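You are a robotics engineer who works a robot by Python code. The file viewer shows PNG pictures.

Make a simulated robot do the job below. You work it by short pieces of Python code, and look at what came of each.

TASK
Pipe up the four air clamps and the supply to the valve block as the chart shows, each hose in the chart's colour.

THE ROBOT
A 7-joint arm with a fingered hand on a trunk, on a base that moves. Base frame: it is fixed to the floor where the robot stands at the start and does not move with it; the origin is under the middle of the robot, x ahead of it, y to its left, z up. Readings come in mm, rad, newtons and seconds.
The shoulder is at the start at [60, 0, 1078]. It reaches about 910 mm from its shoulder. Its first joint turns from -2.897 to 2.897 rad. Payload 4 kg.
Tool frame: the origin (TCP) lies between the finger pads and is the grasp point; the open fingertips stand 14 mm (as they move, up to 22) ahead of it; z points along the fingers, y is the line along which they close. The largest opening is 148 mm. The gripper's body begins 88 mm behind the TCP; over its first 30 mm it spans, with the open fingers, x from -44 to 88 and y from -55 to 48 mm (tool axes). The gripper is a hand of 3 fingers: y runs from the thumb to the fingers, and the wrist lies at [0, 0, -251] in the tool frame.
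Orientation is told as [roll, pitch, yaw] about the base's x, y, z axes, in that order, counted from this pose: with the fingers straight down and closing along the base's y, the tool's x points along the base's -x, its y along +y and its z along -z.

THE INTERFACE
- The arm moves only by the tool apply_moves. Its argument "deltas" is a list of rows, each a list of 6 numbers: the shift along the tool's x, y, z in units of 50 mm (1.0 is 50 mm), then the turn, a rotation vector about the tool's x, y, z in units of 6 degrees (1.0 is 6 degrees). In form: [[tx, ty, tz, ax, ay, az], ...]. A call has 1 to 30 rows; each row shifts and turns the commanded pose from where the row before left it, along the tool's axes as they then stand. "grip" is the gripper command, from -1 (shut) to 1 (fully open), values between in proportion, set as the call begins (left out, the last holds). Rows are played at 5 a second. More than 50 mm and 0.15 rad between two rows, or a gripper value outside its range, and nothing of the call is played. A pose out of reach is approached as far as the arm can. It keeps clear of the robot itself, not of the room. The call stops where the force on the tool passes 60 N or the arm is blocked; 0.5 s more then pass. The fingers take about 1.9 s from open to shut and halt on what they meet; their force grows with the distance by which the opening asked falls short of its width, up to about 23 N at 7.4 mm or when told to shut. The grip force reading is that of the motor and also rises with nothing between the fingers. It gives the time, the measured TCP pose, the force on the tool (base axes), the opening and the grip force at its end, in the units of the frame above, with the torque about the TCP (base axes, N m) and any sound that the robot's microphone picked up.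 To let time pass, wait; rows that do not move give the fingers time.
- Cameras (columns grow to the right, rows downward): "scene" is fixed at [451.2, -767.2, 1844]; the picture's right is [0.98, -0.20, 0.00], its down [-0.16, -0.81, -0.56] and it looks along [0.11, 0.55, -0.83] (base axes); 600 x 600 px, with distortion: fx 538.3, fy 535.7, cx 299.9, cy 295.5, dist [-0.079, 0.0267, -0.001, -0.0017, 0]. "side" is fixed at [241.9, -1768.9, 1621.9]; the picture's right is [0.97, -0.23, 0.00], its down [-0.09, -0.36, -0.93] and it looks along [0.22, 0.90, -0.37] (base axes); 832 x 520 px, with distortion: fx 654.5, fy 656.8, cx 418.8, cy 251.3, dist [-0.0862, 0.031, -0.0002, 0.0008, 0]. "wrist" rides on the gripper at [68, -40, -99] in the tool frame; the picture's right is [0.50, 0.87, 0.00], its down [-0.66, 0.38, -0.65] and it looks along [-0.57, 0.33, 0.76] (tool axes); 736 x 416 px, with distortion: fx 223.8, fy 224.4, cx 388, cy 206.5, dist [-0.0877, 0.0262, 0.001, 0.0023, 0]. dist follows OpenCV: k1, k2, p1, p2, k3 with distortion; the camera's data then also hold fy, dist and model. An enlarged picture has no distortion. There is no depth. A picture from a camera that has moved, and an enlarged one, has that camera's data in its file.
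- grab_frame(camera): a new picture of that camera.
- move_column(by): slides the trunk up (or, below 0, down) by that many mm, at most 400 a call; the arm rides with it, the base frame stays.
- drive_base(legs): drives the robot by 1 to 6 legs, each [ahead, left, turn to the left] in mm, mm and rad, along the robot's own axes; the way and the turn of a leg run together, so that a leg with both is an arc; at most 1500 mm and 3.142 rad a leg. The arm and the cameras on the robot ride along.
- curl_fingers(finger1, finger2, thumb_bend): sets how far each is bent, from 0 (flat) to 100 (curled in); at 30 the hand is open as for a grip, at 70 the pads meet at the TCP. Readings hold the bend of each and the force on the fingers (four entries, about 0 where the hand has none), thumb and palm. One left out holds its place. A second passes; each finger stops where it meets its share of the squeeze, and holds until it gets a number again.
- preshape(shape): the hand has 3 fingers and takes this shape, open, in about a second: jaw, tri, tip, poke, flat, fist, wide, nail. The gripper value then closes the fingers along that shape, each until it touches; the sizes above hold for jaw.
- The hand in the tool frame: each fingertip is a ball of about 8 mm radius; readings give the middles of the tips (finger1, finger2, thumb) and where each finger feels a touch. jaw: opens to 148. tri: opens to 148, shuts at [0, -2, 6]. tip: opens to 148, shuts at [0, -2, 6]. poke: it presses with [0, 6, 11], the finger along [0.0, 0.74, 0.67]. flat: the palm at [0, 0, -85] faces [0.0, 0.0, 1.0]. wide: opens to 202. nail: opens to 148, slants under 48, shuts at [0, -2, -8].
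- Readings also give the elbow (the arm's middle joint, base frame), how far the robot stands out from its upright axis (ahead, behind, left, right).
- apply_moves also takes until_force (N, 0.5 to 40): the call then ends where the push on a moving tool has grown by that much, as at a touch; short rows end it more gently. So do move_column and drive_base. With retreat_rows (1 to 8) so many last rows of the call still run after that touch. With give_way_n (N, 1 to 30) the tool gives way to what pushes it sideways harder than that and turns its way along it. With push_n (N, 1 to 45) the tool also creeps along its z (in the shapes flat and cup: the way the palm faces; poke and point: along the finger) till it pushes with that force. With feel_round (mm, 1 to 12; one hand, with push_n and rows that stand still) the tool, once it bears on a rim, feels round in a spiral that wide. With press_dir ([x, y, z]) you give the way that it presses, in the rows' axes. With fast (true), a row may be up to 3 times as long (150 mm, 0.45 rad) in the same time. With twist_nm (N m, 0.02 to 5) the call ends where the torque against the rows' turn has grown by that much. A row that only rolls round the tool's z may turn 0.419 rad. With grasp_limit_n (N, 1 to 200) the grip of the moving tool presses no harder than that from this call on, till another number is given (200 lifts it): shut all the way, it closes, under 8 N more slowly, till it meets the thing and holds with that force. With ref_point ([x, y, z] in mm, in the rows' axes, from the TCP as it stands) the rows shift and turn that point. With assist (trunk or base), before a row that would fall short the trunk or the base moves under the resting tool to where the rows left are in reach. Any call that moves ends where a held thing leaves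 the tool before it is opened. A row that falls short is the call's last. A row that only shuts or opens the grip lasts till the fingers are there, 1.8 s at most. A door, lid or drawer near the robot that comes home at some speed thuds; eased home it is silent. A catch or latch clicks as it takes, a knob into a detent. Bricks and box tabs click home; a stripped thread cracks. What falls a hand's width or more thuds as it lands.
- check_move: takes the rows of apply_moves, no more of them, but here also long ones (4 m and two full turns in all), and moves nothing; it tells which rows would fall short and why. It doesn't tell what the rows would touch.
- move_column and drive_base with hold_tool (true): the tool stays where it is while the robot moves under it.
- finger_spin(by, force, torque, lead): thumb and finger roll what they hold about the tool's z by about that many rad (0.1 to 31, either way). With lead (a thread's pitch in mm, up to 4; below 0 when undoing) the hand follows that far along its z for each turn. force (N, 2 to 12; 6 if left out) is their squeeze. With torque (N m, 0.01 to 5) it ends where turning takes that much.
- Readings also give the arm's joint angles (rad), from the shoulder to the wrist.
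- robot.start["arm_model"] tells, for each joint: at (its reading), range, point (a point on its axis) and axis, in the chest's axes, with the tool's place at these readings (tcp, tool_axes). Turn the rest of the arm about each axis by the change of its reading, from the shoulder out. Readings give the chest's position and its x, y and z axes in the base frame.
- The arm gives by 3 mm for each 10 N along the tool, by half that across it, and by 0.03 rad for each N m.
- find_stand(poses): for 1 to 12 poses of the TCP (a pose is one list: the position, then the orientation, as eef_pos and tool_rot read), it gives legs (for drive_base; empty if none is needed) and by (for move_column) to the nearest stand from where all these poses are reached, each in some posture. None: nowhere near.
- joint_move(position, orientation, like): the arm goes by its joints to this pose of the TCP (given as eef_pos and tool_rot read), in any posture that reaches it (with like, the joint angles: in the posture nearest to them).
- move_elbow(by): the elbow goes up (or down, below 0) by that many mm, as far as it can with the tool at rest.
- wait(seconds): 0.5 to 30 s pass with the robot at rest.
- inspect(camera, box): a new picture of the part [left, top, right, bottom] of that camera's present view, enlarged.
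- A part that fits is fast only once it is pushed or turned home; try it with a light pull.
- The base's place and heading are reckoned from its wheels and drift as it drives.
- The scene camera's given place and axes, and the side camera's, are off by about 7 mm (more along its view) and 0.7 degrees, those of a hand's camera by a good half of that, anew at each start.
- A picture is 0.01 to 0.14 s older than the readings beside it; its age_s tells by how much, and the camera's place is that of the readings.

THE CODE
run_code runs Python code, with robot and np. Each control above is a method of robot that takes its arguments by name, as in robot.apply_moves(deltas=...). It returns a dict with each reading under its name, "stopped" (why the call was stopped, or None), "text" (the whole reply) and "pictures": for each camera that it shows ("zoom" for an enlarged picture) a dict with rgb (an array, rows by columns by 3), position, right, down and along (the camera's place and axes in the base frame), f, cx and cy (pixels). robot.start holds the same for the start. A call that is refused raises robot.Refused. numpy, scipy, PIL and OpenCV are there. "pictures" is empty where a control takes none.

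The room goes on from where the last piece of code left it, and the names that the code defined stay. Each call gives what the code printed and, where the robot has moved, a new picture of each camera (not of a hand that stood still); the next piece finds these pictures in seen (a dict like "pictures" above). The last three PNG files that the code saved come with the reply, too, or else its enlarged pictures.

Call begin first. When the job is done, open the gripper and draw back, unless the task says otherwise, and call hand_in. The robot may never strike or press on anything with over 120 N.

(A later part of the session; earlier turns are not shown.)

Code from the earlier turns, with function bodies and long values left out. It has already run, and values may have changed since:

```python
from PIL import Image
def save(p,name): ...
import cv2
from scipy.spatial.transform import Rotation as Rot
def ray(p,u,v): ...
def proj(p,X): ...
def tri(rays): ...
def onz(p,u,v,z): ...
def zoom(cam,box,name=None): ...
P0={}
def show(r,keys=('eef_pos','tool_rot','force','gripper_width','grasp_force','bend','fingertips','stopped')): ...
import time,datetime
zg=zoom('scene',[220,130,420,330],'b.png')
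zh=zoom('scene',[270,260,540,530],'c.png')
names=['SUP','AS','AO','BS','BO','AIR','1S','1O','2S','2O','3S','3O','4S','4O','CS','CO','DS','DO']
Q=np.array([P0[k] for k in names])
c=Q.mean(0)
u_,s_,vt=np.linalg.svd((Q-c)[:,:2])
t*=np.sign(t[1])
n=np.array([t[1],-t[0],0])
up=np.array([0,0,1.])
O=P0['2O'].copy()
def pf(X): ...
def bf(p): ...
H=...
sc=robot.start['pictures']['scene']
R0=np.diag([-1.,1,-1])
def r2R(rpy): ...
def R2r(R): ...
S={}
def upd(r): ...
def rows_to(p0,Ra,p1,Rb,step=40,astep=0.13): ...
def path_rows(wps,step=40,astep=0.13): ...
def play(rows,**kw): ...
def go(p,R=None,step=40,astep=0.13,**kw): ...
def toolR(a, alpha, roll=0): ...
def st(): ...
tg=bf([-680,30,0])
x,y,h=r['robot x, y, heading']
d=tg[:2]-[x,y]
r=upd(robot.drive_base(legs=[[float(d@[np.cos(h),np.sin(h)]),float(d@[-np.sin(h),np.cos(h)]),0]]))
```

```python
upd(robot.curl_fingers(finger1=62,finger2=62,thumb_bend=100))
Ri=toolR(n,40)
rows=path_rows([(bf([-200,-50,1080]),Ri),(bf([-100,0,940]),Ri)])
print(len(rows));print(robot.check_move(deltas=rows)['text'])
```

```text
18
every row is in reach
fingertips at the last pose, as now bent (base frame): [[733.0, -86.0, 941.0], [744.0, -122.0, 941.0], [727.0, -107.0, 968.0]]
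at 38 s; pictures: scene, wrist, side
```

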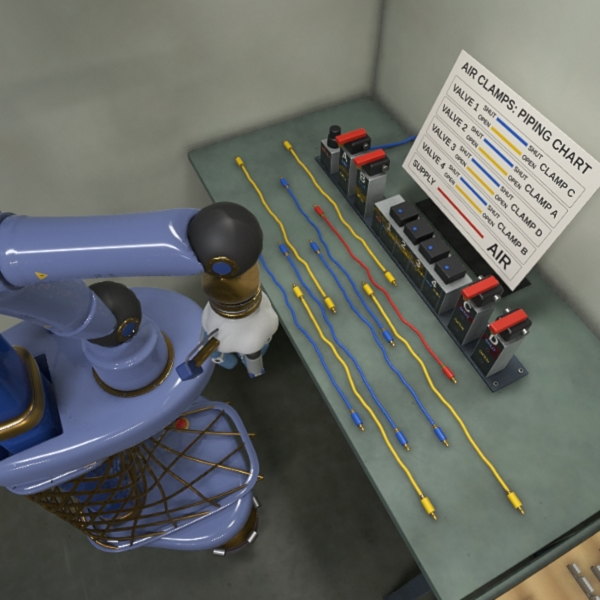

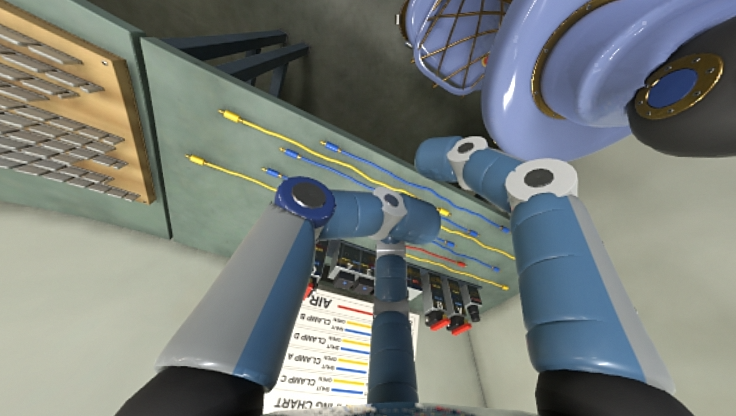

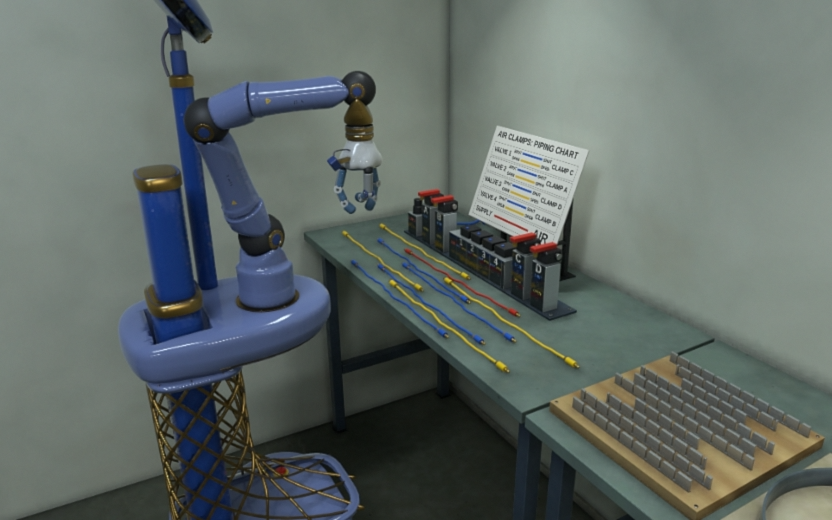

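```python
play(rows);st();print(S['r']['text'])
go(bf([-100,0,940]),Ri);st()
```

```text
pf [-1.009e+02 -1.000e-01  9.375e+02] rot [0.695, 0.001, -1.305] F [0.2, -0.3, 0.4] q [-0.37  0.42 -0.52  2.18  2.03  0.26 -2.  ] elb [-463.   74. 1370.] bend [62.0, 62.0, 100.0] ff [0.0, 0.0, 0.0, 0.0, 0.1, 0.0] t 42.5 
time: 42.5
eef_pos: [726.1, -108.0, 937.5]
tool_rot: [0.695, 0.001, -1.305]
force: [0.2, -0.3, 0.4]
moment: [0.01, 0.03, 0.01]
gripper_width: 36.2
grasp_force: 0.0
shape: fingers
bend: [62.0, 62.0, 100.0]
finger forces: [0.0, 0.0, 0.0, 0.0, 0.1, 0.0]
fingertips: [[19.2, 10.8, 6.5], [-19.0, 10.3, 6.0], [-0.5, 28.0, -38.3]]
joint angles: [-0.367, 0.421, -0.522, 2.178, 2.033, 0.262, -2.004]
elbow: [357.3, -132.2, 1370.0]
joints allow a turn about the tool's z of: [5.934, -2.094]
trunk travel left (down, up): [-513.0, 77.0]
robot x, y, heading: [153.1, -232.4, 0.261]
stands out: [611.0, 318.0, 324.0, 318.0]
chest position: [152.0, -231.3, 1077.4]
chest axes: [[0.9647, 0.2633, 0.0002], [-0.2633, 0.9647, 0.0001], [-0.0002, -0.0002, 1.0]]
pf [-98.8   1.2 939.8] rot [0.698, 0.001, -1.3] F [1.0, 0.4, -1.3] q [-0.36  0.41 -0.52  2.17  2.02  0.26 -1.99] elb [-467.   77. 1374.] bend [62.0, 62.0, 99.0] ff [0.1, 0.0, 0.1, 0.1, 0.0, 0.1] t 43.1
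at 43 s; pictures: scene, wrist, side
```

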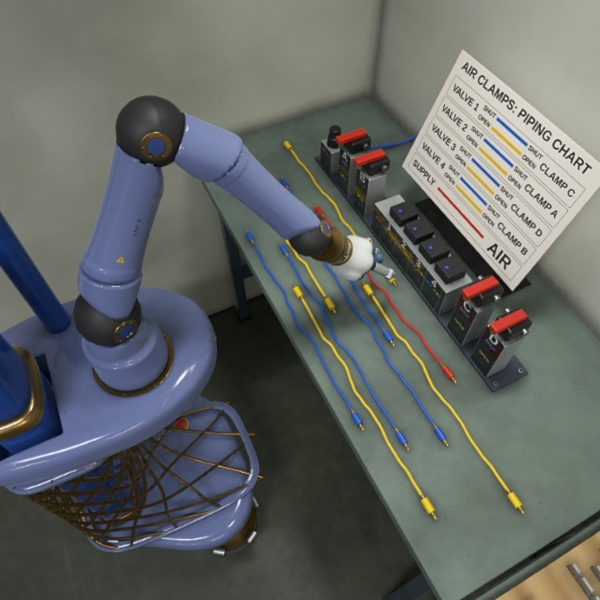

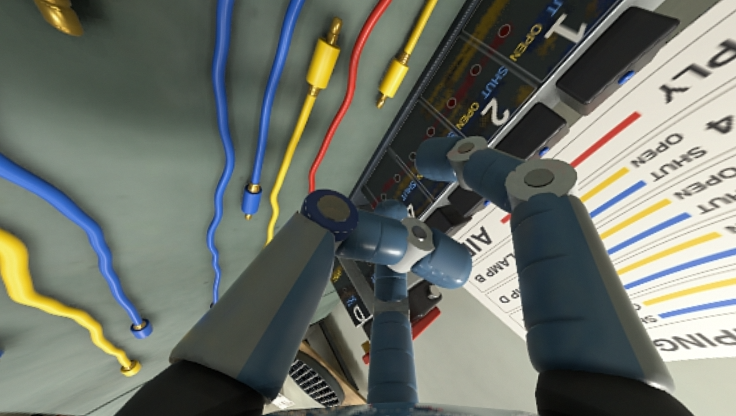

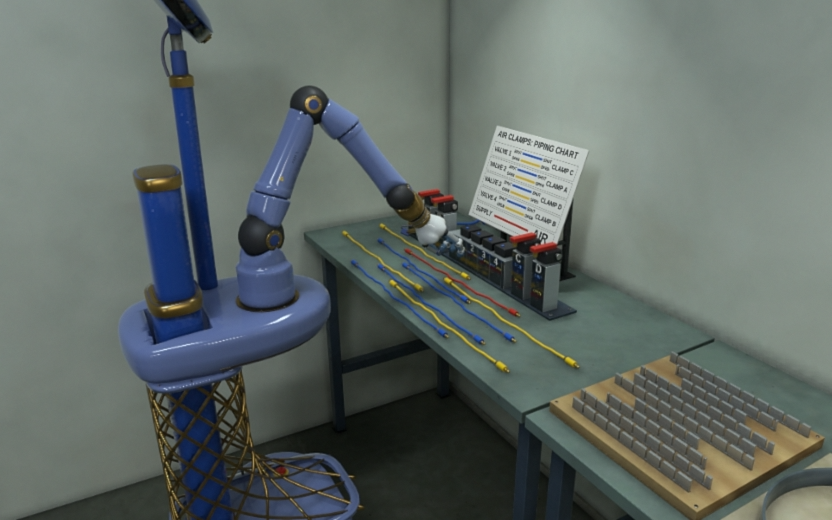

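```python
go(bf([-110,0,1000]),Ri)
upd(robot.move_column(by=-200,hold_tool=True));st()
upd(robot.curl_fingers(finger1=35,finger2=35,thumb_bend=100))
go(bf([-100,0,940]),Ri);st()
w1=zoom('wrist',[400,0,584,104],'a.png');w2=zoom('wrist',[270,0,454,120],'b.png')
print({k:v for k,v in w1.items() if k!='rgb'})
```

```text
pf [-111.3   -2.3 1001.5] rot [0.698, 0.001, -1.3] F [-0.4, 0.6, 0.0] q [-0.98 -0.03 -1.05  1.77  0.05  0.7  -0.11] elb [-596.   20. 1215.] bend [62.0, 62.0, 100.0] ff [0.0, 0.1, 0.1, 0.0, 0.0, 0.0] t 47.4 
pf [-1.011e+02 -6.000e-01  9.385e+02] rot [0.698, 0.001, -1.3] F [0.5, -0.3, -0.2] q [-0.9   0.09 -1.05  1.89  0.31  0.53 -0.34] elb [-569.   50. 1212.] bend [35.0, 35.0, 100.0] ff [0.1, 0.1, 0.0, 0.0, 0.0, 0.0] t 49.8 
{'position': array([618.5, -68.2, 989.6]), 'right': array([0.5065, 0.6582, 0.557 ]), 'down': array([ 0.0473, -0.6662,  0.7443]), 'along': array([ 0.8609, -0.3506, -0.3686]), 'f': 790.2, 'cx': -24.1, 'cy': 784.0, 'age_s': 0.109}
at 50 s; pictures: scene, wrist, side, a.png, b.png
```

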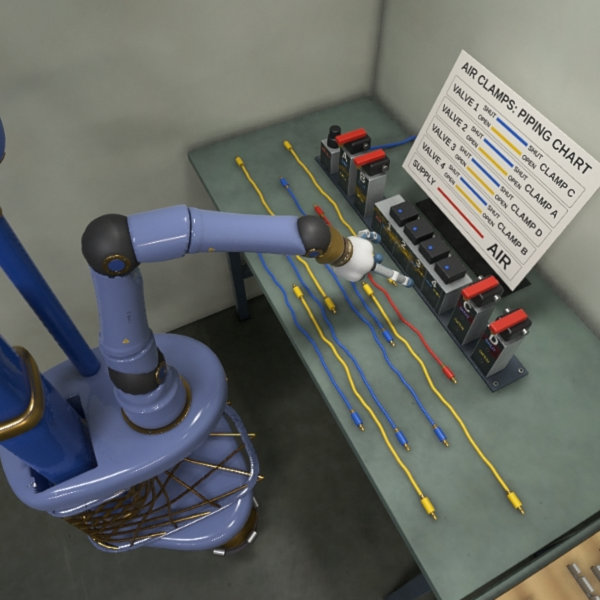

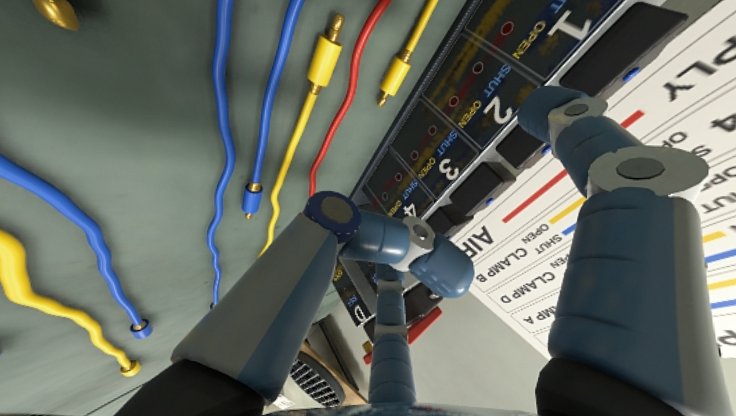

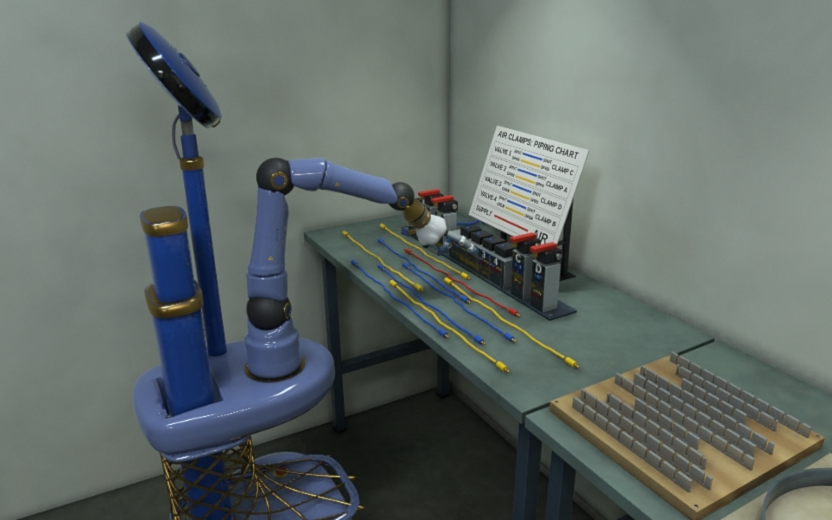

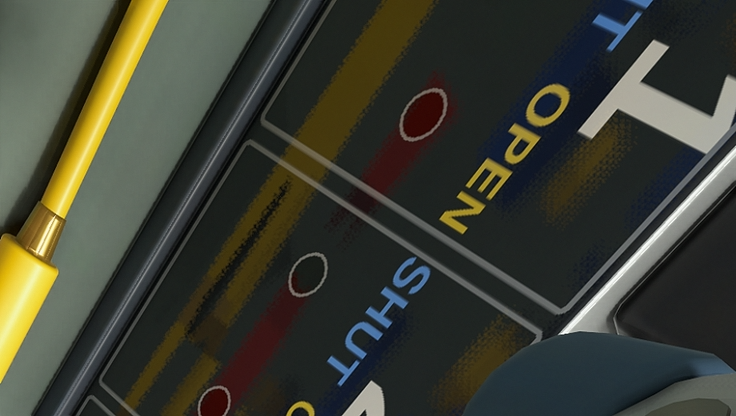

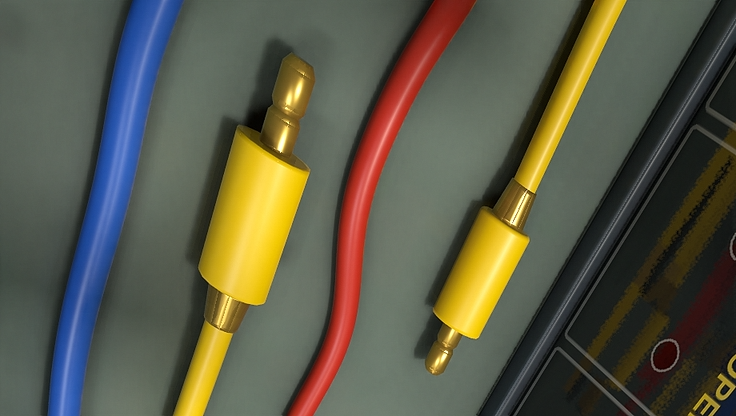

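```python
def ortho(p,c,eu,ev,w,h,res):
    us=(np.arange(int(w/res))-(int(w/res)-1)/2)*res;vs=(np.arange(int(h/res))-(int(h/res)-1)/2)*res
    U,V=np.meshgrid(us,vs);X=c+U[...,None]*eu+V[...,None]*ev
    D=X-np.array(p['position']);x=D@p['right'];y=D@p['down'];z=D@p['along'];z=np.where(z>1,z,1e-3);x=x/z;y=y/z
    if p.get('dist') is not None:
        k1,k2,p1,p2,k3=p['dist'];r2=x*x+y*y;g=1+k1*r2+k2*r2*r2
        x,y=x*g+2*p1*x*y+p2*(r2+2*x*x),y*g+p1*(r2+2*y*y)+2*p2*x*y
    mx=(p['f']*x+p['cx']).astype(np.float32);my=(p.get('fy',p['f'])*y+p['cy']).astype(np.float32)
    return cv2.remap(np.ascontiguousarray(p['rgb']).astype(np.uint8),mx,my,cv2.INTER_CUBIC,borderValue=(255,0,255)),X
def ringfind(p,X0,win=30,res=0.15,rad=3.9):
    im,X=ortho(p,X0,-t,-up,win,win,res);g=im.min(2).astype(np.float32)
    m=int((rad+2)/res);yy,xx=np.mgrid[-m:m+1,-m:m+1]*res;rr=np.hypot(xx,yy)
    T=np.exp(-((rr-rad)/0.55)**2).astype(np.float32)
    cc=cv2.matchTemplate(g,T,cv2.TM_CCOEFF_NORMED);cc[~np.isfinite(cc)]=0;i,j=np.unravel_index(cc.argmax(),cc.shape)
    di=dj=0
    if 0<i<cc.shape[0]-1 and 0<j<cc.shape[1]-1:
        di=0.5*(cc[i-1,j]-cc[i+1,j])/(cc[i-1,j]-2*cc[i,j]+cc[i+1,j]);dj=0.5*(cc[i,j-1]-cc[i,j+1])/(cc[i,j-1]-2*cc[i,j]+cc[i,j+1])
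    Xr=X[i+m,j+m]-t*dj*res-up*di*res
    return Xr,proj(p,Xr)[0],float(cc.max())
for rad in [3.3,3.5,3.7,3.9,4.1,4.3]:
    print(rad,[ (pf(a[0]).round(1),round(a[2],2)) for a in [ringfind(w1,P0[k],40,rad=rad) for k in ['1O','2S']]])
Image.fromarray(ortho(w1,P0['2S'],-t,-up,140,90,0.2)[0]).save('a.png')
Image.fromarray(ortho(w2,bf([-70,-20,857]),-t,-n,120,100,0.15)[0]).save('b.png')
```

```text
3.3 [(array([2.000e-01, 6.570e+01, 9.008e+02]), 0.37), (array([1.000e-01, 4.110e+01, 8.772e+02]), 0.18)]
3.5 [(array([2.000e-01, 4.760e+01, 8.807e+02]), 0.38), (array([1.000e-01, 4.080e+01, 8.773e+02]), 0.17)]
3.7 [(array([2.000e-01, 4.740e+01, 8.809e+02]), 0.52), (array([1.000e-01, 4.040e+01, 8.776e+02]), 0.16)]
3.9 [(array([2.00e-01, 4.72e+01, 8.81e+02]), 0.62), (array([1.000e-01, 4.010e+01, 8.778e+02]), 0.15)]
4.1 [(array([2.00e-01, 4.71e+01, 8.81e+02]), 0.62), (array([1.000e-01, 3.990e+01, 8.779e+02]), 0.15)]
4.3 [(array([2.000e-01, 4.690e+01, 8.812e+02]), 0.52), (array([1.000e-01, 3.960e+01, 8.782e+02]), 0.14)]
at 50 s; pictures: a.png, b.png
```

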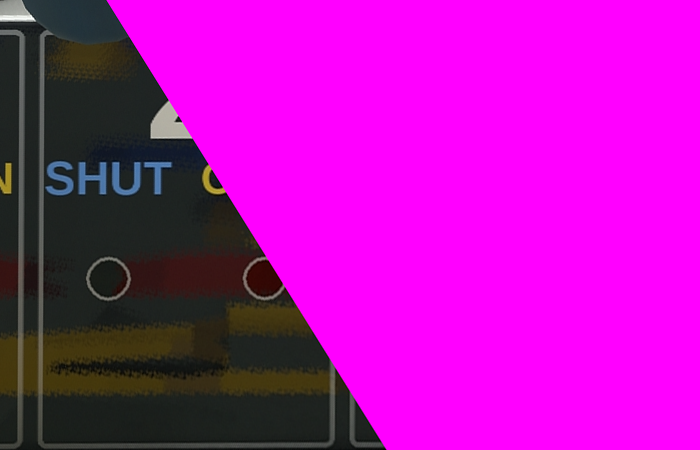

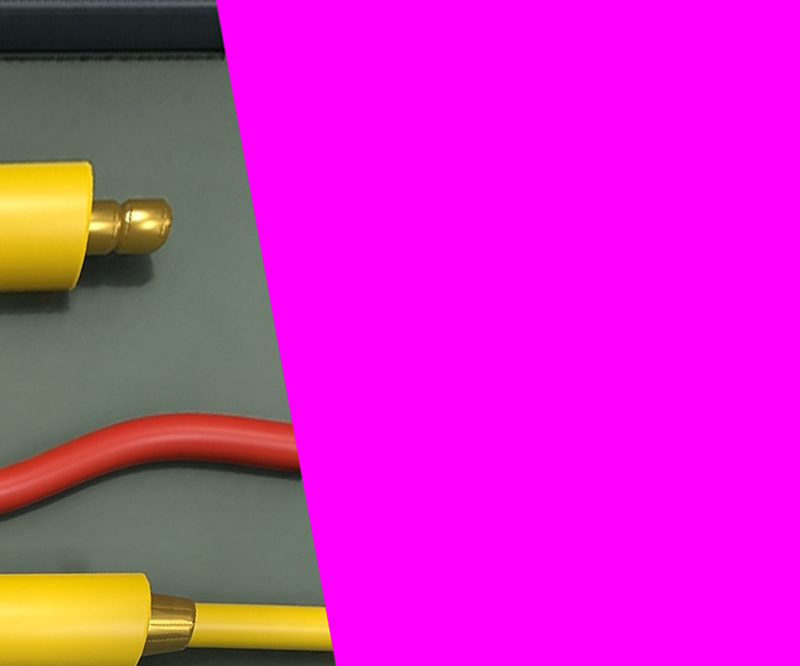

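```python
from PIL import ImageDraw
def tipsW(): return S['p']+np.array(S['r']['fingertips'])@S['R'].T
def mark(p,Xs,name,col=(255,0,255),rad=4):
    im=Image.fromarray(p['rgb'].astype(np.uint8));d=ImageDraw.Draw(im)
    for u,v in proj(p,Xs): d.ellipse([u-rad,v-rad,u+rad,v+rad],outline=col)
    im.save(name)
z1=zoom('scene',[330,200,440,310]);z2=zoom('side',[400,195,510,275])
Xs=np.vstack([tipsW(),S['p'],S['p']-251*S['R'][:,2]])
mark(z1,Xs,'a.png');mark(z2,Xs,'b.png')
mark(seen['wrist'],np.vstack([Xs[:4],[P0[k] for k in names[5:14]]]),'c.png')
```

```text
at 50 s; pictures: a.png, b.png, c.png
```

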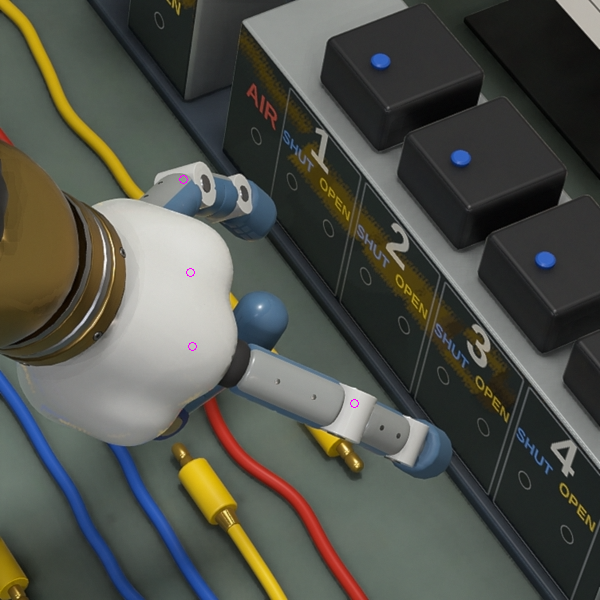

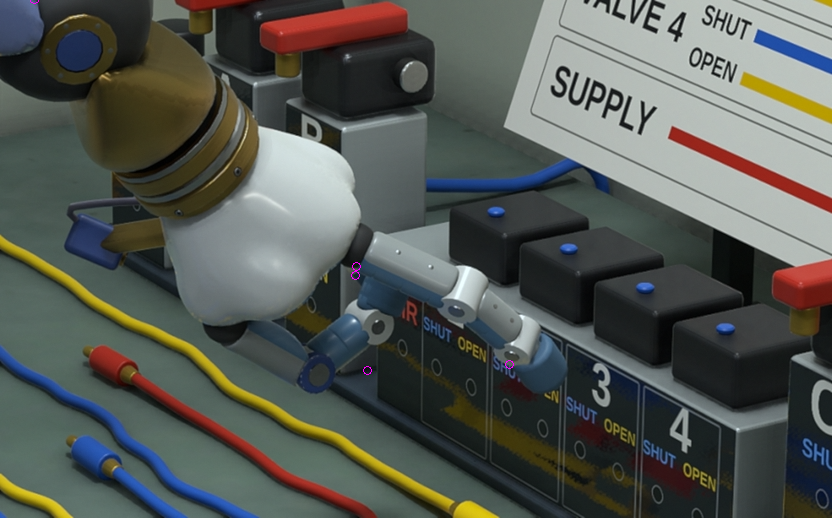

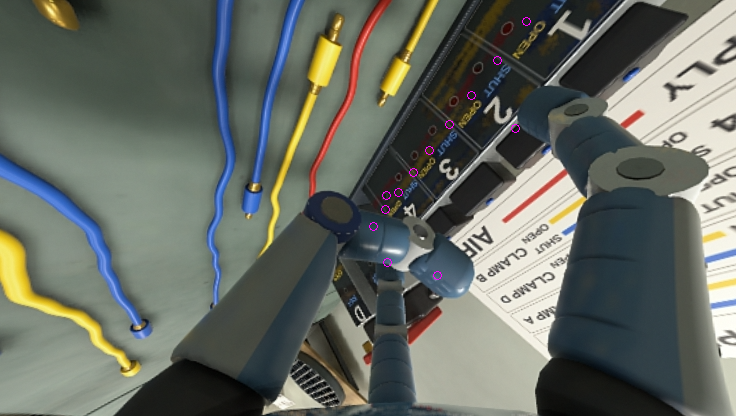

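```python
X,e=tri([ray(z1,428,452),ray(z2,544,371)]);print(pf(X),e,pf(tipsW()[1]))
upd(robot.curl_fingers(finger1=62,finger2=62,thumb_bend=100))
go(bf([-130,40,1000]),Ri);st()
# camera-on-top layout: thumb+finger1 pinch, finger2 curled
def Rz(d): return Rot.from_euler('z',d,degrees=True).as_matrix()
# grip frame G (x left, y forward-up, z along fingers) -> tool frame
LAY={'f12':Rz(0),'t1':Rz(120),'t2':Rz(-120)}
for k,M in LAY.items(): print(k,(M@np.array([68,-40,-99.])).round(0),[(M@np.array(v)).round(0) for v in ([14,8,6],[-14,8,6],[0,-16,6])])
Rt=toolR(n,45)@LAY['t1']
print(robot.check_move(deltas=path_rows([(bf([-130,40,1000]),Rt)]))['text'])
```

```text
[-67.75482208 -98.51194702 967.13669292] [5.89409945144595, 5.894099451446032] [-68.77786641 -63.57068404 957.12036694]
pf [-126.9   41.7 1001.5] rot [0.697, 0.001, -1.309] F [0.0, -0.4, 0.3] q [-1.04 -0.12 -0.93  1.82 -0.24  0.7   0.22] elb [-6.110e+02  1.000e+00  1.213e+03] bend [62.0, 62.0, 100.0] ff [0.0, 0.1, 0.0, 0.0, 0.0, 0.1] t 52.0 
f12 [ 68. -40. -99.] [array([14.,  8.,  6.]), array([-14.,   8.,   6.]), array([  0., -16.,   6.])]
t1 [  1.  79. -99.] [array([-14.,   8.,   6.]), array([  0., -16.,   6.]), array([14.,  8.,  6.])]
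t2 [-69. -39. -99.] [array([ -0., -16.,   6.]), array([14.,  8.,  6.]), array([-14.,   8.,   6.])]
every row is in reach
fingertips at the last pose, as now bent (base frame): [[703.0, -95.0, 1004.0], [675.0, -81.0, 980.0], [657.0, -112.0, 1017.0]]
at 52 s; pictures: scene, wrist, side
```

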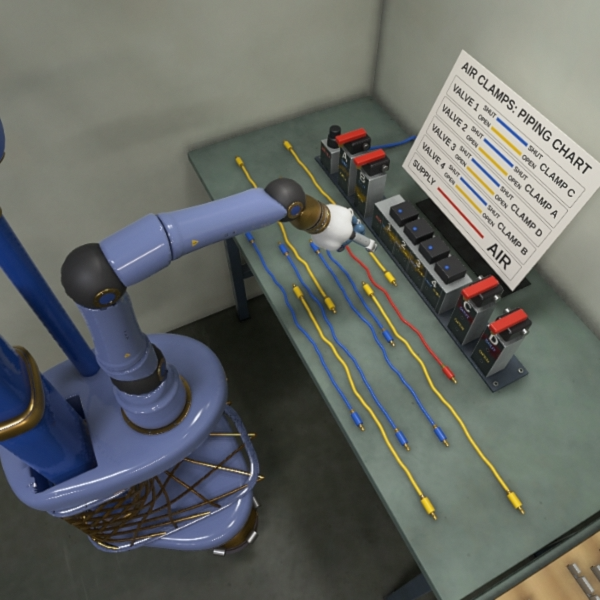

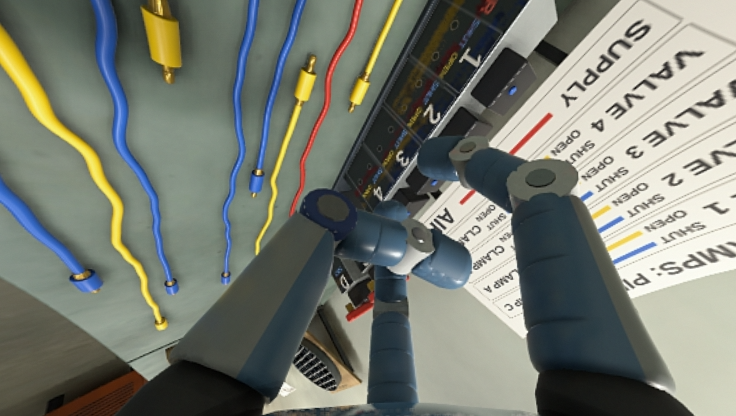

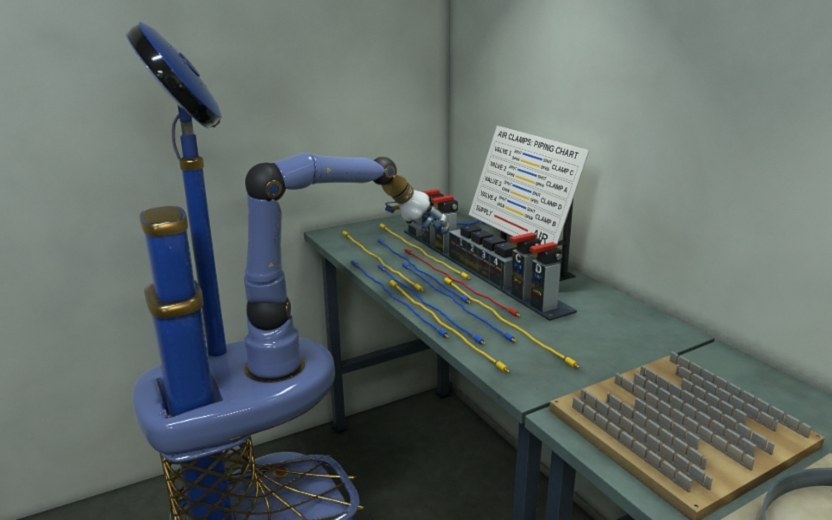

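```python
upd(robot.curl_fingers(finger1=62,finger2=100,thumb_bend=62))
go(bf([-130,40,1000]),Rt);st()
go(bf([-110,45,920]),Rt);st()
off0=45*t-11*up
Pg={k:P0[k]+off0 for k in names}
w=robot.grab_frame(camera='wrist')['pictures']['wrist']
mark(w,[Pg[k] for k in names],'a.png')
zoom('side',[380,180,520,290],'b.png');
```

```text
pf [-131.3   39.1 1001. ] rot [-0.464, 0.66, 2.728] F [-0.1, -0.1, -0.1] q [-0.6  -0.14 -0.52  1.93 -0.2   0.56  2.28] elb [-632.    9. 1216.] bend [62.0, 75.0, 87.0] ff [0.1, 0.1, 0.0, 0.0, 0.0, 0.0] t 57.0 
pf [-110.8   44.6  919.2] rot [-0.46, 0.66, 2.722] F [0.6, 0.6, 0.1] q [-0.58 -0.   -0.54  2.06 -0.11  0.3   2.23] elb [-592.   33. 1216.] bend [62.0, 75.0, 87.0] ff [0.0, 0.0, 0.1, 0.0, 0.0, 0.1] t 58.5
at 59 s; pictures: scene, wrist, side, a.png, b.png
```

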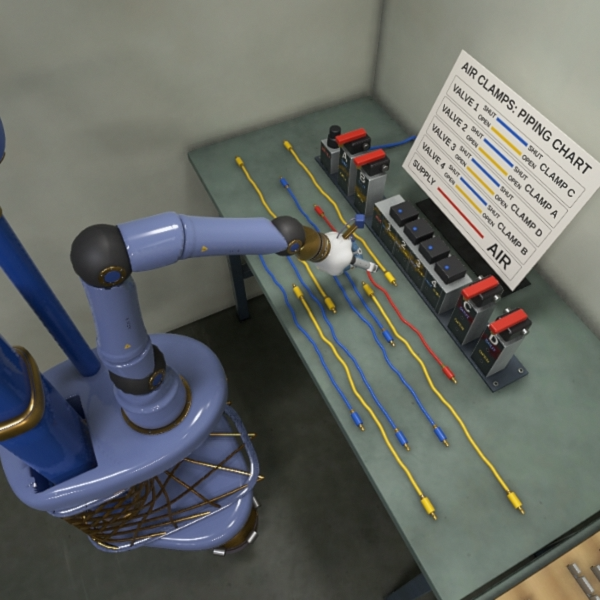

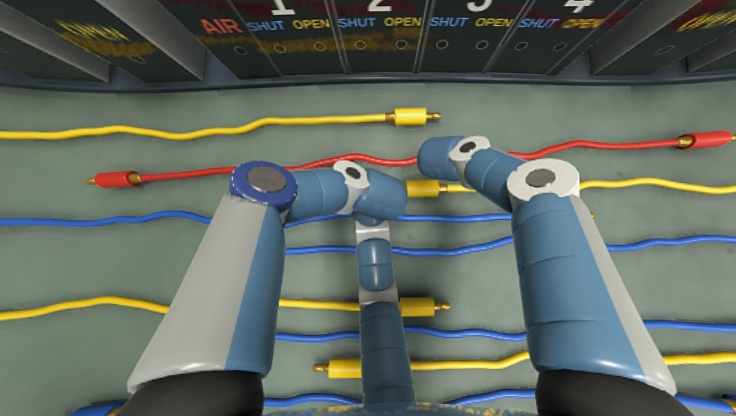

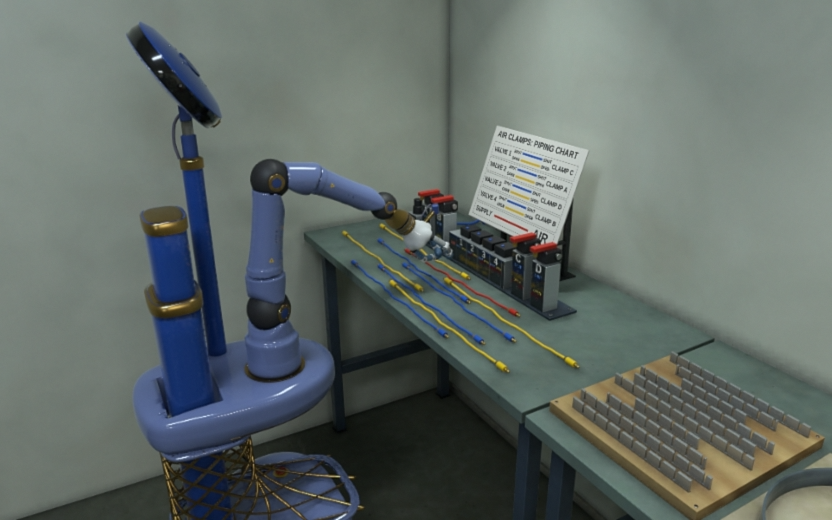

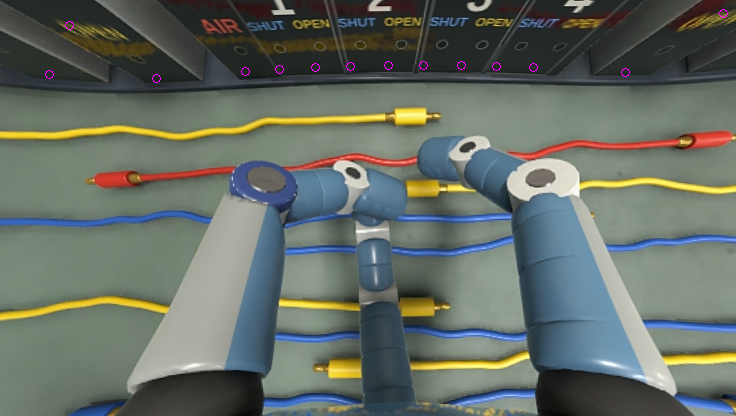

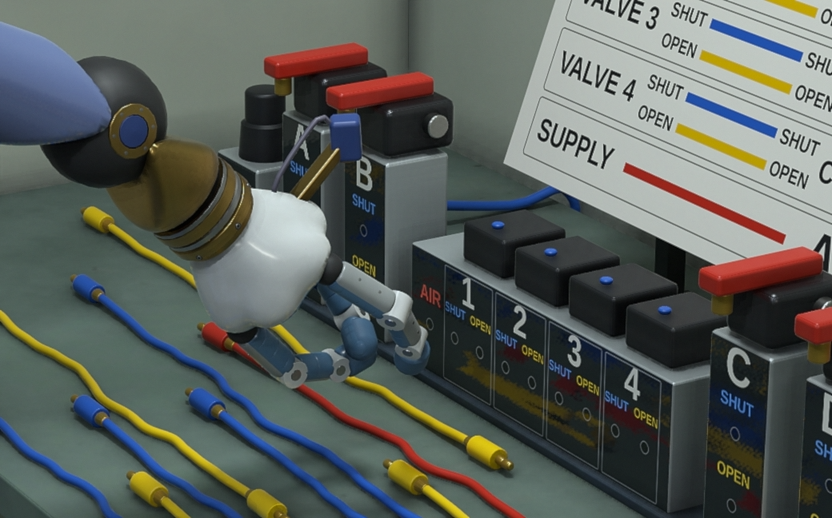

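```python
upd(robot.curl_fingers(finger2=55));upd(robot.curl_fingers(thumb_bend=55,finger1=55));upd(robot.curl_fingers(thumb_bend=55,finger1=55));upd(robot.curl_fingers(finger2=100));upd(robot.curl_fingers(finger2=100));st()
for k,a,b in [('1O',(424,115),(321,46)),('2S',(308,275),(361,45))]:
    X,e=tri([ray(w1,*a),ray(w,*b)]);print(k,pf(X),e,pf(X)-pf(P0[k]))
off0=X-P0['2S'];Pg={k:P0[k]+off0 for k in names}
mark(w,[Pg[k] for k in names],'a.png')
```

```text
pf [-110.8   44.6  919.3] rot [-0.46, 0.66, 2.722] F [0.06, -0.28, -0.03] q [-0.58 -0.   -0.54  2.06 -0.11  0.3   2.23] elb [-592.   33. 1216.] bend [55.0, 99.0, 40.0] ff [0.0, 0.1, 0.0, 0.0, 0.1, 0.0] t 64.2 
1O [ 40.38771198 113.63955906 857.64523471] [5.343764232493869, 5.343764232493843] [ 40.20854932  54.06686834 -33.69546027]
2S [ 40.05460978  75.55952742 858.07906787] [5.316804643799018, 5.3168046437988234] [ 39.97826586  45.44052549 -33.71384888]
at 64 s; pictures: scene, wrist, side, a.png
```

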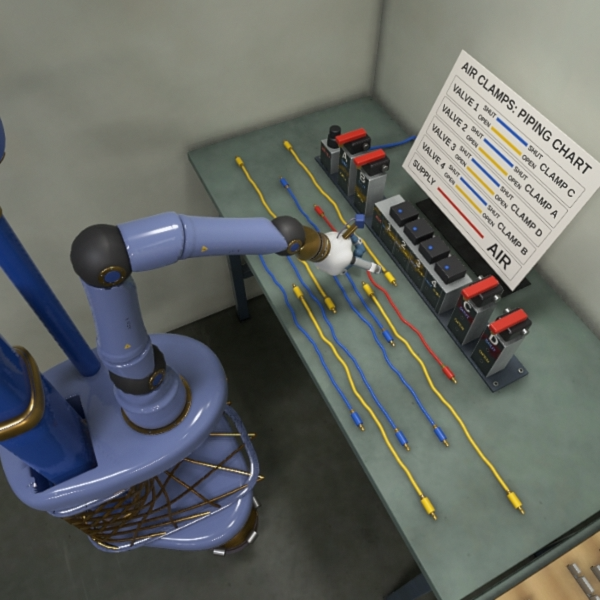

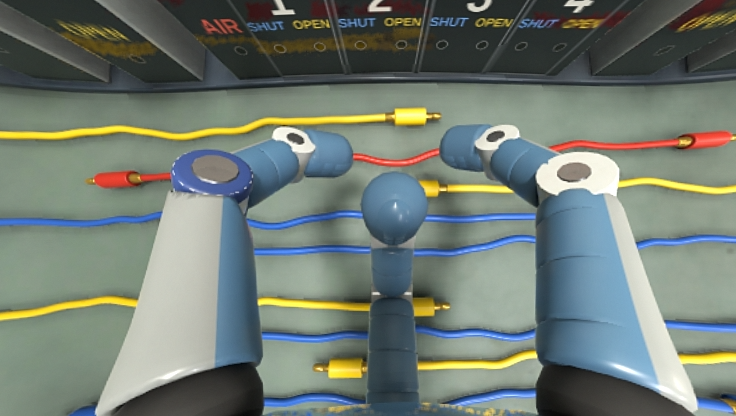

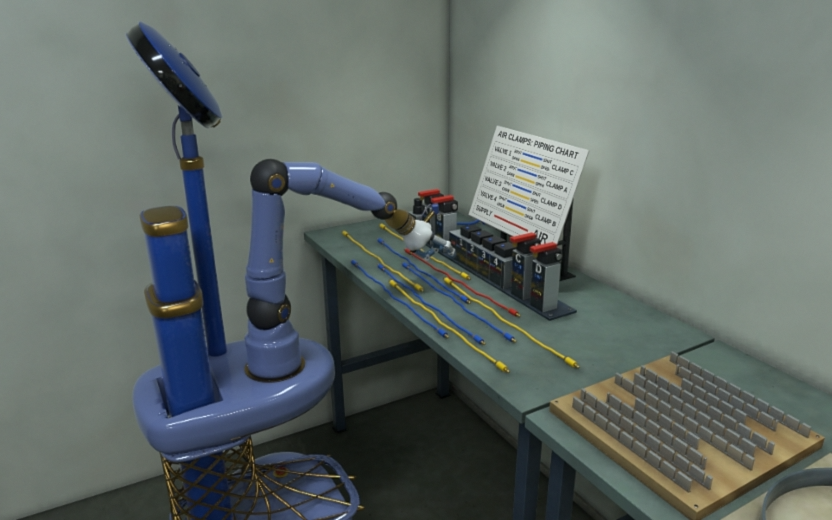

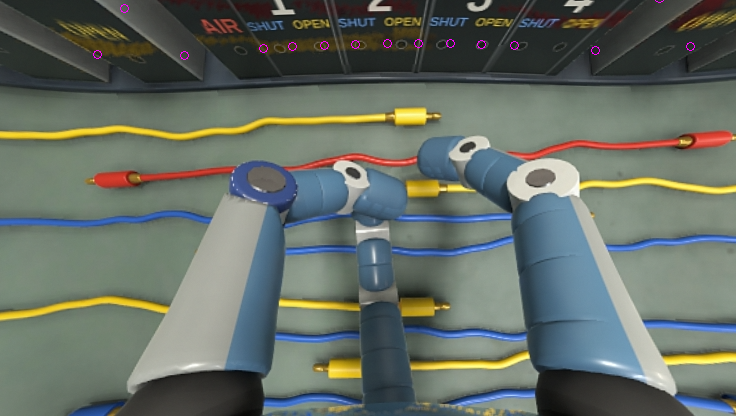

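```python
from scipy.optimize import least_squares
px=[(240,50),(279,48),(321,46),(361,45),(401,45),(442,45),(482,45),(521,46),(559,48)]
loc0={k:pf(P0[k]) for k in names}
def f_(x):
    Rr=Rz(x[3]);return np.concatenate([proj(w,bf(Rr@np.array([0,120-30*i,0])+[x[0],x[1],x[2]]))[0]-px[i] for i in range(9)])
s=least_squares(f_,[0,45,880,0]);print(s.x,np.abs(s.fun).max())
x=s.x
Pg={k:bf(Rz(x[3])@np.array([0,loc0[k][1]*1.011,(loc0[k][2]-892+loc0[k][1]*0.011)])+x[:3]) for k in names}
for k in names:
    Xr,uv,sc_=ringfind(w,Pg[k],24,rad=4.0);print(k,pf(Pg[k]).round(1),(pf(Xr)-pf(Pg[k])).round(1),round(sc_,2))
```

```text
[4.33041879e+00 3.57419284e+01 8.98222278e+02 3.77485886e-01] 1.4214125690281207
SUP [  1.8 421.4 892.9] [0.  5.9 5.9] 0.0
AS [  2.4 326.8 937.6] [0.  5.9 5.9] 0.0
AO [  2.4 326.3 893.1] [-0.  -0.7 -5.9] 0.22
BS [  3.  242.3 937. ] [0.  5.9 5.9] 0.0
BO [  3.  241.1 893.5] [ 0.   2.1 -1. ] 0.62
AIR [  3.5 155.6 898.1] [ 0.   0.9 -0.1] 0.83
1S [  3.7 126.5 898.1] [-0.  -0.4  0. ] 0.76
1O [  3.9  96.  898.2] [-0.  -0.1  0.1] 0.79
2S [  4.1  66.2 898.3] [-0.  -0.5  0.2] 0.78
2O [  4.3  35.7 898.4] [0.  0.  0.2] 0.83
3S [  4.5   6.5 897.4] [-0.  -0.7  1.3] 0.86
3O [  4.7 -24.1 898.2] [0.  0.2 0.8] 0.83
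4S [  4.9 -53.6 898. ] [0.  0.1 0.9] 0.8
4O [  5.1 -84.4 898.7] [0.  1.4 0.3] 0.76
CS [   5.7 -168.3  937.8] [0.  5.9 5.9] 0.0
CO [   5.7 -168.6  893.1] [-0.   2.7  1.3] 0.65
DS [   6.2 -253.6  938.1] [0.  5.9 5.9] 0.0
DO [   6.2 -253.8  893.3] [0.  5.9 5.9] 0.0
at 64 s; pictures: none, as the robot has not moved
```

```python
go(bf([-130,40,960]),Rt)
upd(robot.move_column(by=-70,hold_tool=True));st()
VIEWS=[]
def snap(cam='wrist'): return robot.grab_frame(camera=cam)['pictures'][cam]
def collect(th=0.55,win=22):
    upd(robot.wait(seconds=0.5));w=snap();ob={}
    for k in names:
        u,v=proj(w,Pg[k])[0];d=Pg[k]-w['position']
        if d@w['along']<30 or not(12<u<724 and 10<v<406) or np.linalg.norm(d)>330 or np.linalg.norm(np.cross(d,w['along']))/(d@w['along'])>1.9: continue
        Xr,uv,sc_=ringfind(w,Pg[k],win,rad=4.0)
        if sc_>th: ob[k]=uv
    VIEWS.append(dict(w=w,ob=ob,p=S['p'].copy(),R=S['R'].copy(),q=S['r']['joint angles']));print(len(VIEWS)-1,pf(S['p']).round(0),np.round(S['r']['joint angles'],2),list(ob))
t0=time.time()
for tt,zz,nn,al,ro in [(40,930,-100,50,0),(180,930,-100,55,0),(330,930,-100,55,0),(330,940,-110,50,-50),(180,940,-110,50,-50),(40,940,-110,50,-50),(-110,940,-110,50,-50),(-200,940,-110,55,0),(-200,940,-110,50,50),(-60,940,-110,50,50)]:
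    r=go(bf([nn,tt,zz]),toolR(n,al)@Rz(ro)@LAY['t1'])
    if r['stopped']: break
    collect()
print(time.time()-t0)
```

```text
pf [-130.5   41.1  961.6] rot [-0.464, 0.661, 2.734] F [-1.2, -0.3, -0.5] q [-0.68 -0.16 -0.57  1.84 -0.22  0.65  2.28] elb [-632.    2. 1143.] bend [55.0, 100.0, 56.0] ff [0.1, 0.0, 0.0, 0.0, 0.0, 0.0] t 66.7 
0 [-101.   40.  932.] [-0.65 -0.08 -0.59  1.92 -0.21  0.42  2.29] ['BS', 'BO', 'AIR', '1S', '1O', '2S', '2O', '3S', '3O', '4S', '4O', 'CS', 'CO']
1 [-100.  179.  928.] [ 1.25 -0.31  1.44  1.92  0.11  0.33  2.34] ['BS', 'BO', 'AIR', '1S', '1O', '2S', '2O', '3S', '3O', '4S']
2 [-99. 331. 929.] [ 1.44 -0.62  1.71  1.6   0.26  0.54  2.54] []
3 [-108.  331.  942.] [ 1.54 -0.46  1.94  1.51 -0.04  0.7   1.85] []
4 [-113.  179.  939.] [ 1.09 -0.14  1.41  1.84 -0.29  0.52  1.78] []
5 [-108.   39.  941.] [ 0.71 -0.12  0.67  1.91  0.2   0.46  1.07] []
6 [-110. -109.  938.] [ 0.74 -0.01  0.33  1.83  0.62  0.58  0.41] []
7 [-111. -200.  940.] [0.83 0.1  0.2  1.76 0.9  0.65 0.89] ['3O', '4S', '4O', 'CS', 'CO', 'DS', 'DO']
8 [-110. -201.  941.] [0.73 0.12 0.12 1.67 0.72 0.71 1.95] []
9 [-111.  -59.  940.] [ 0.54 -0.07  0.26  1.89  0.47  0.52  2.39] []
39.27022314071655
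at 87 s; pictures: scene, wrist, side
```

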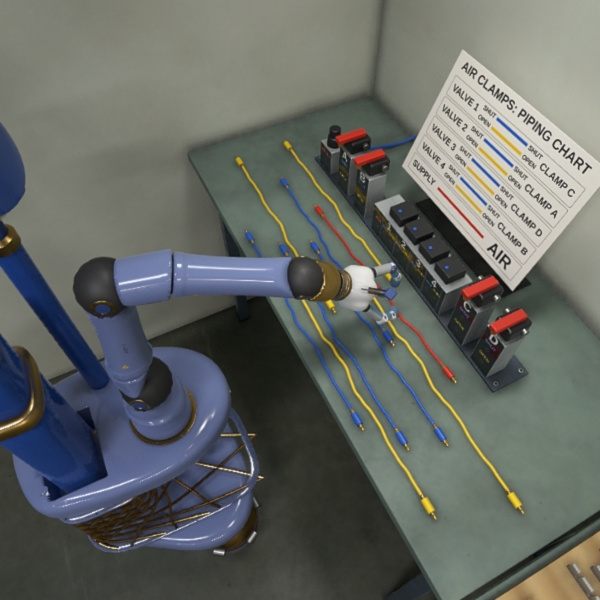

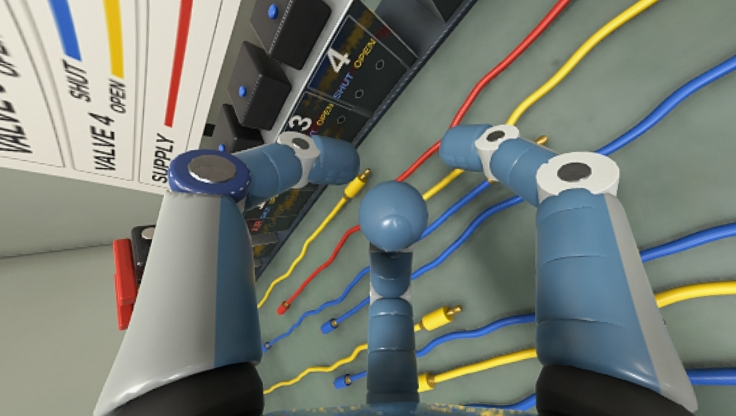

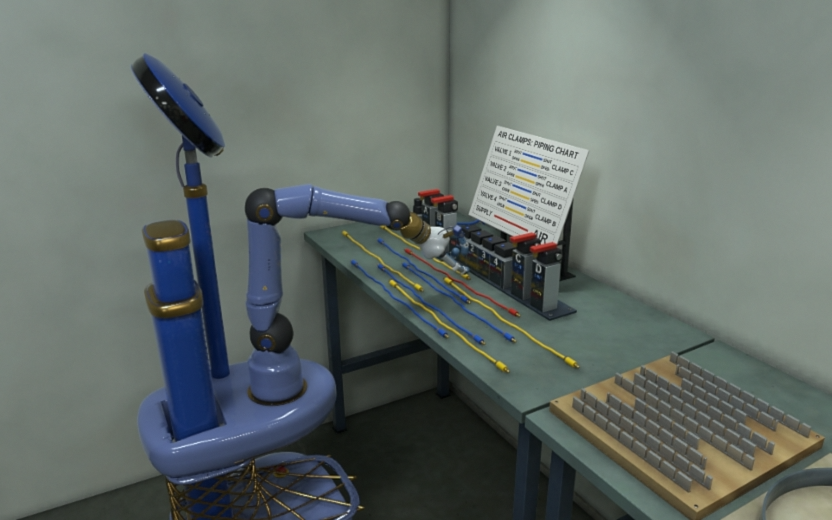

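```python
def sheet(ims,name,cols=2):
    h=max(i.shape[0] for i in ims);w_=max(i.shape[1] for i in ims);rows=(len(ims)+cols-1)//cols
    out=np.zeros((h*rows,w_*cols,3),np.uint8)
    for i,im in enumerate(ims): out[(i//cols)*h:(i//cols)*h+im.shape[0],(i%cols)*w_:(i%cols)*w_+im.shape[1]]=im
    Image.fromarray(out).save(name)
def marked(p,Xs,col=(255,0,255),rad=4):
    im=Image.fromarray(p['rgb'].astype(np.uint8));d=ImageDraw.Draw(im)
    for X,(u,v) in zip(np.atleast_2d(Xs),proj(p,Xs)):
        if (X-p['position'])@p['along']>0.3*np.linalg.norm(X-p['position']) and abs(u)<5000 and abs(v)<5000: d.ellipse([u-rad,v-rad,u+rad,v+rad],outline=col)
    return np.array(im)
sheet([marked(VIEWS[i]['w'],np.array([Pg[k] for k in names])) for i in (2,3,5,8)],'a.png')
```

```text
at 87 s; pictures: a.png
```

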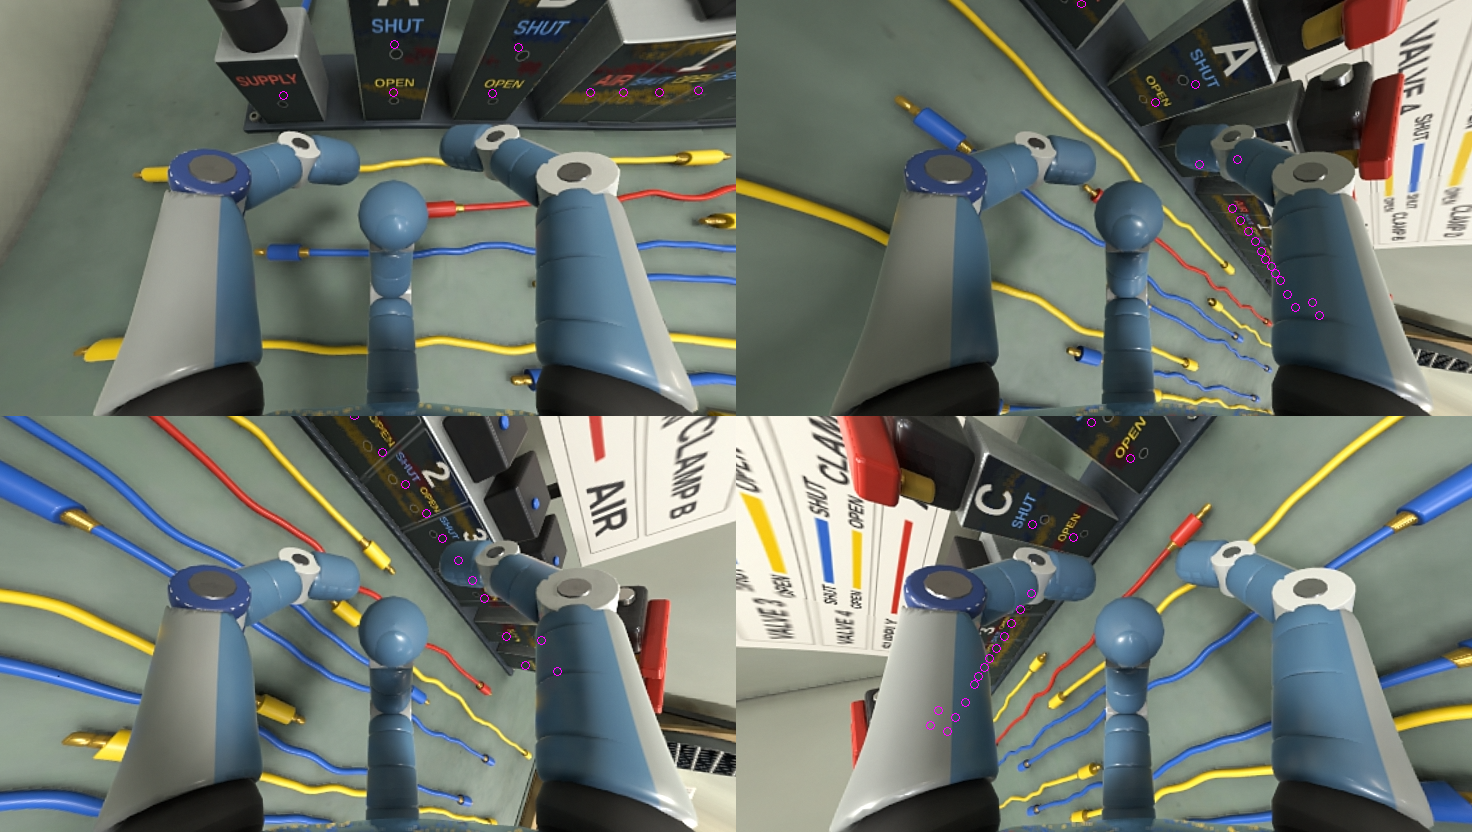

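```python
CAL={'wrist':np.zeros(6),'scene':np.zeros(6),'side':np.zeros(6)}
def cal(p,x):
    M=np.stack([p['right'],p['down'],p['along']],1);U,_,Vt=np.linalg.svd(M);M=U@Vt
    M2=M@Rot.from_rotvec(x[3:6]/1000).as_matrix();q=dict(p)
    q['position']=np.array(p['position'])+M@x[:3];q['right'],q['down'],q['along']=M2.T;return q
def redetect(V,win,th,shift=np.zeros(3)):
    w=cal(V['w'],CAL['wrist']);ob={}
    for k in names:
        u,v=proj(w,Pg[k]+shift)[0];d=Pg[k]-w['position']
        if d@w['along']<30 or not(8<u<728 and 6<v<410) or np.linalg.norm(d)>300 or np.linalg.norm(np.cross(d,w['along']))/(d@w['along'])>1.9: continue
        Xr,uv,sc_=ringfind(w,Pg[k]+shift,win,rad=4.0)
        if sc_>th: ob[k]=uv
    V['ob']=ob
for i,V in enumerate(VIEWS): redetect(V,36,0.55,-6*up);print(i,list(V['ob']))
def unpack(x):
    P={k:bf(Rz(x[7])@np.array([0,x[8+2*i],0])+[x[6],0,x[9+2*i]]) for i,k in enumerate(names)};return P
x0=np.concatenate([CAL['wrist'],[4,0]]+[pf(Pg[k])[1:] for k in names])
def res(x,verbose=False):
    P=unpack(x);out=[]
    for V in VIEWS:
        if not V['ob']: continue
        w=cal(V['w'],x[:6]);ks=list(V['ob']);e=proj(w,[P[k] for k in ks])-np.array([V['ob'][k] for k in ks]);out.append(e.ravel())
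        if verbose: print(len(ks),e.mean(0).round(2),e.std(0).round(2))
    out.append((x[8:]-x0[8:])*0.01);return np.concatenate(out)
for it in range(3):
    s=least_squares(res,x0 if it==0 else s.x,loss='soft_l1',f_scale=0.7);CAL['wrist']=s.x[:6];Pg=unpack(s.x)
    if it<2:
        for V in VIEWS: redetect(V,20,0.55)
res(s.x,True);print(s.x[:8].round(2))
for k in names: print(k,pf(Pg[k]).round(1),sum(k in V['ob'] for V in VIEWS))
```

```text
0 ['BS', 'BO', 'AIR', '1S', '1O', '2S', '2O', '3S', '3O', '4S', '4O', 'CS', 'CO']
1 ['AS', 'AO', 'BS', 'BO', 'AIR', '1S', '1O', '2S', '2O', '3S', '3O']
2 ['SUP', 'AS', 'AO', 'BS', 'BO']
3 ['AS', 'AO']
4 ['BO', 'AIR', '2O']
5 ['1O', '2S', '2O', '3S', '4O']
6 ['4S', '4O']
7 ['3O', '4S', '4O', 'CS', 'CO', 'DS', 'DO']
8 ['CS', 'CO', 'DO']
9 ['3O', '4S', '4O']
13 [0.29 0.  ] [0.36 0.33]
11 [-0.13  0.2 ] [0.24 0.25]
5 [ 0.13 -1.3 ] [0.32 0.8 ]
2 [-0.75  0.55] [0.08 0.03]
3 [-0.81  0.37] [0.34 0.2 ]
5 [ 0.2  -0.84] [0.17 0.14]
3 [0.05 0.33] [0.04 0.21]
7 [0.01 0.  ] [0.25 0.35]
3 [-0.14 -0.18] [0.1  0.12]
3 [-0.17  0.72] [0.03 0.19]
[-1.91  5.81 14.57 -3.33  5.64 -6.2  -0.51  1.12]
SUP [ -8.8 422.9 875.4] 1
AS [ -6.9 327.7 922.8] 3
AO [ -6.9 327.7 877.8] 3
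BS [ -5.3 242.8 922.1] 3
BO [ -5.3 242.6 877.6] 4
AIR [ -3.6 157.2 883. ] 3
1S [ -3.  127.4 883.1] 2
1O [ -2.4  97.2 882.6] 3
2S [ -1.8  67.3 882.8] 3
2O [ -1.2  37.5 882.9] 4
3S [-7.00e-01  7.50e+00  8.83e+02] 3
3O [-1.000e-01 -2.220e+01  8.831e+02] 4
4S [ 5.000e-01 -5.170e+01  8.827e+02] 4
4O [  1.1 -81.7 882.8] 5
CS [   2.7 -166.1  922.2] 3
CO [   2.7 -166.1  877.5] 3
DS [   4.4 -251.2  922.7] 1
DO [   4.4 -250.9  877.6] 3
at 87 s; pictures: none, as the robot has not moved
```

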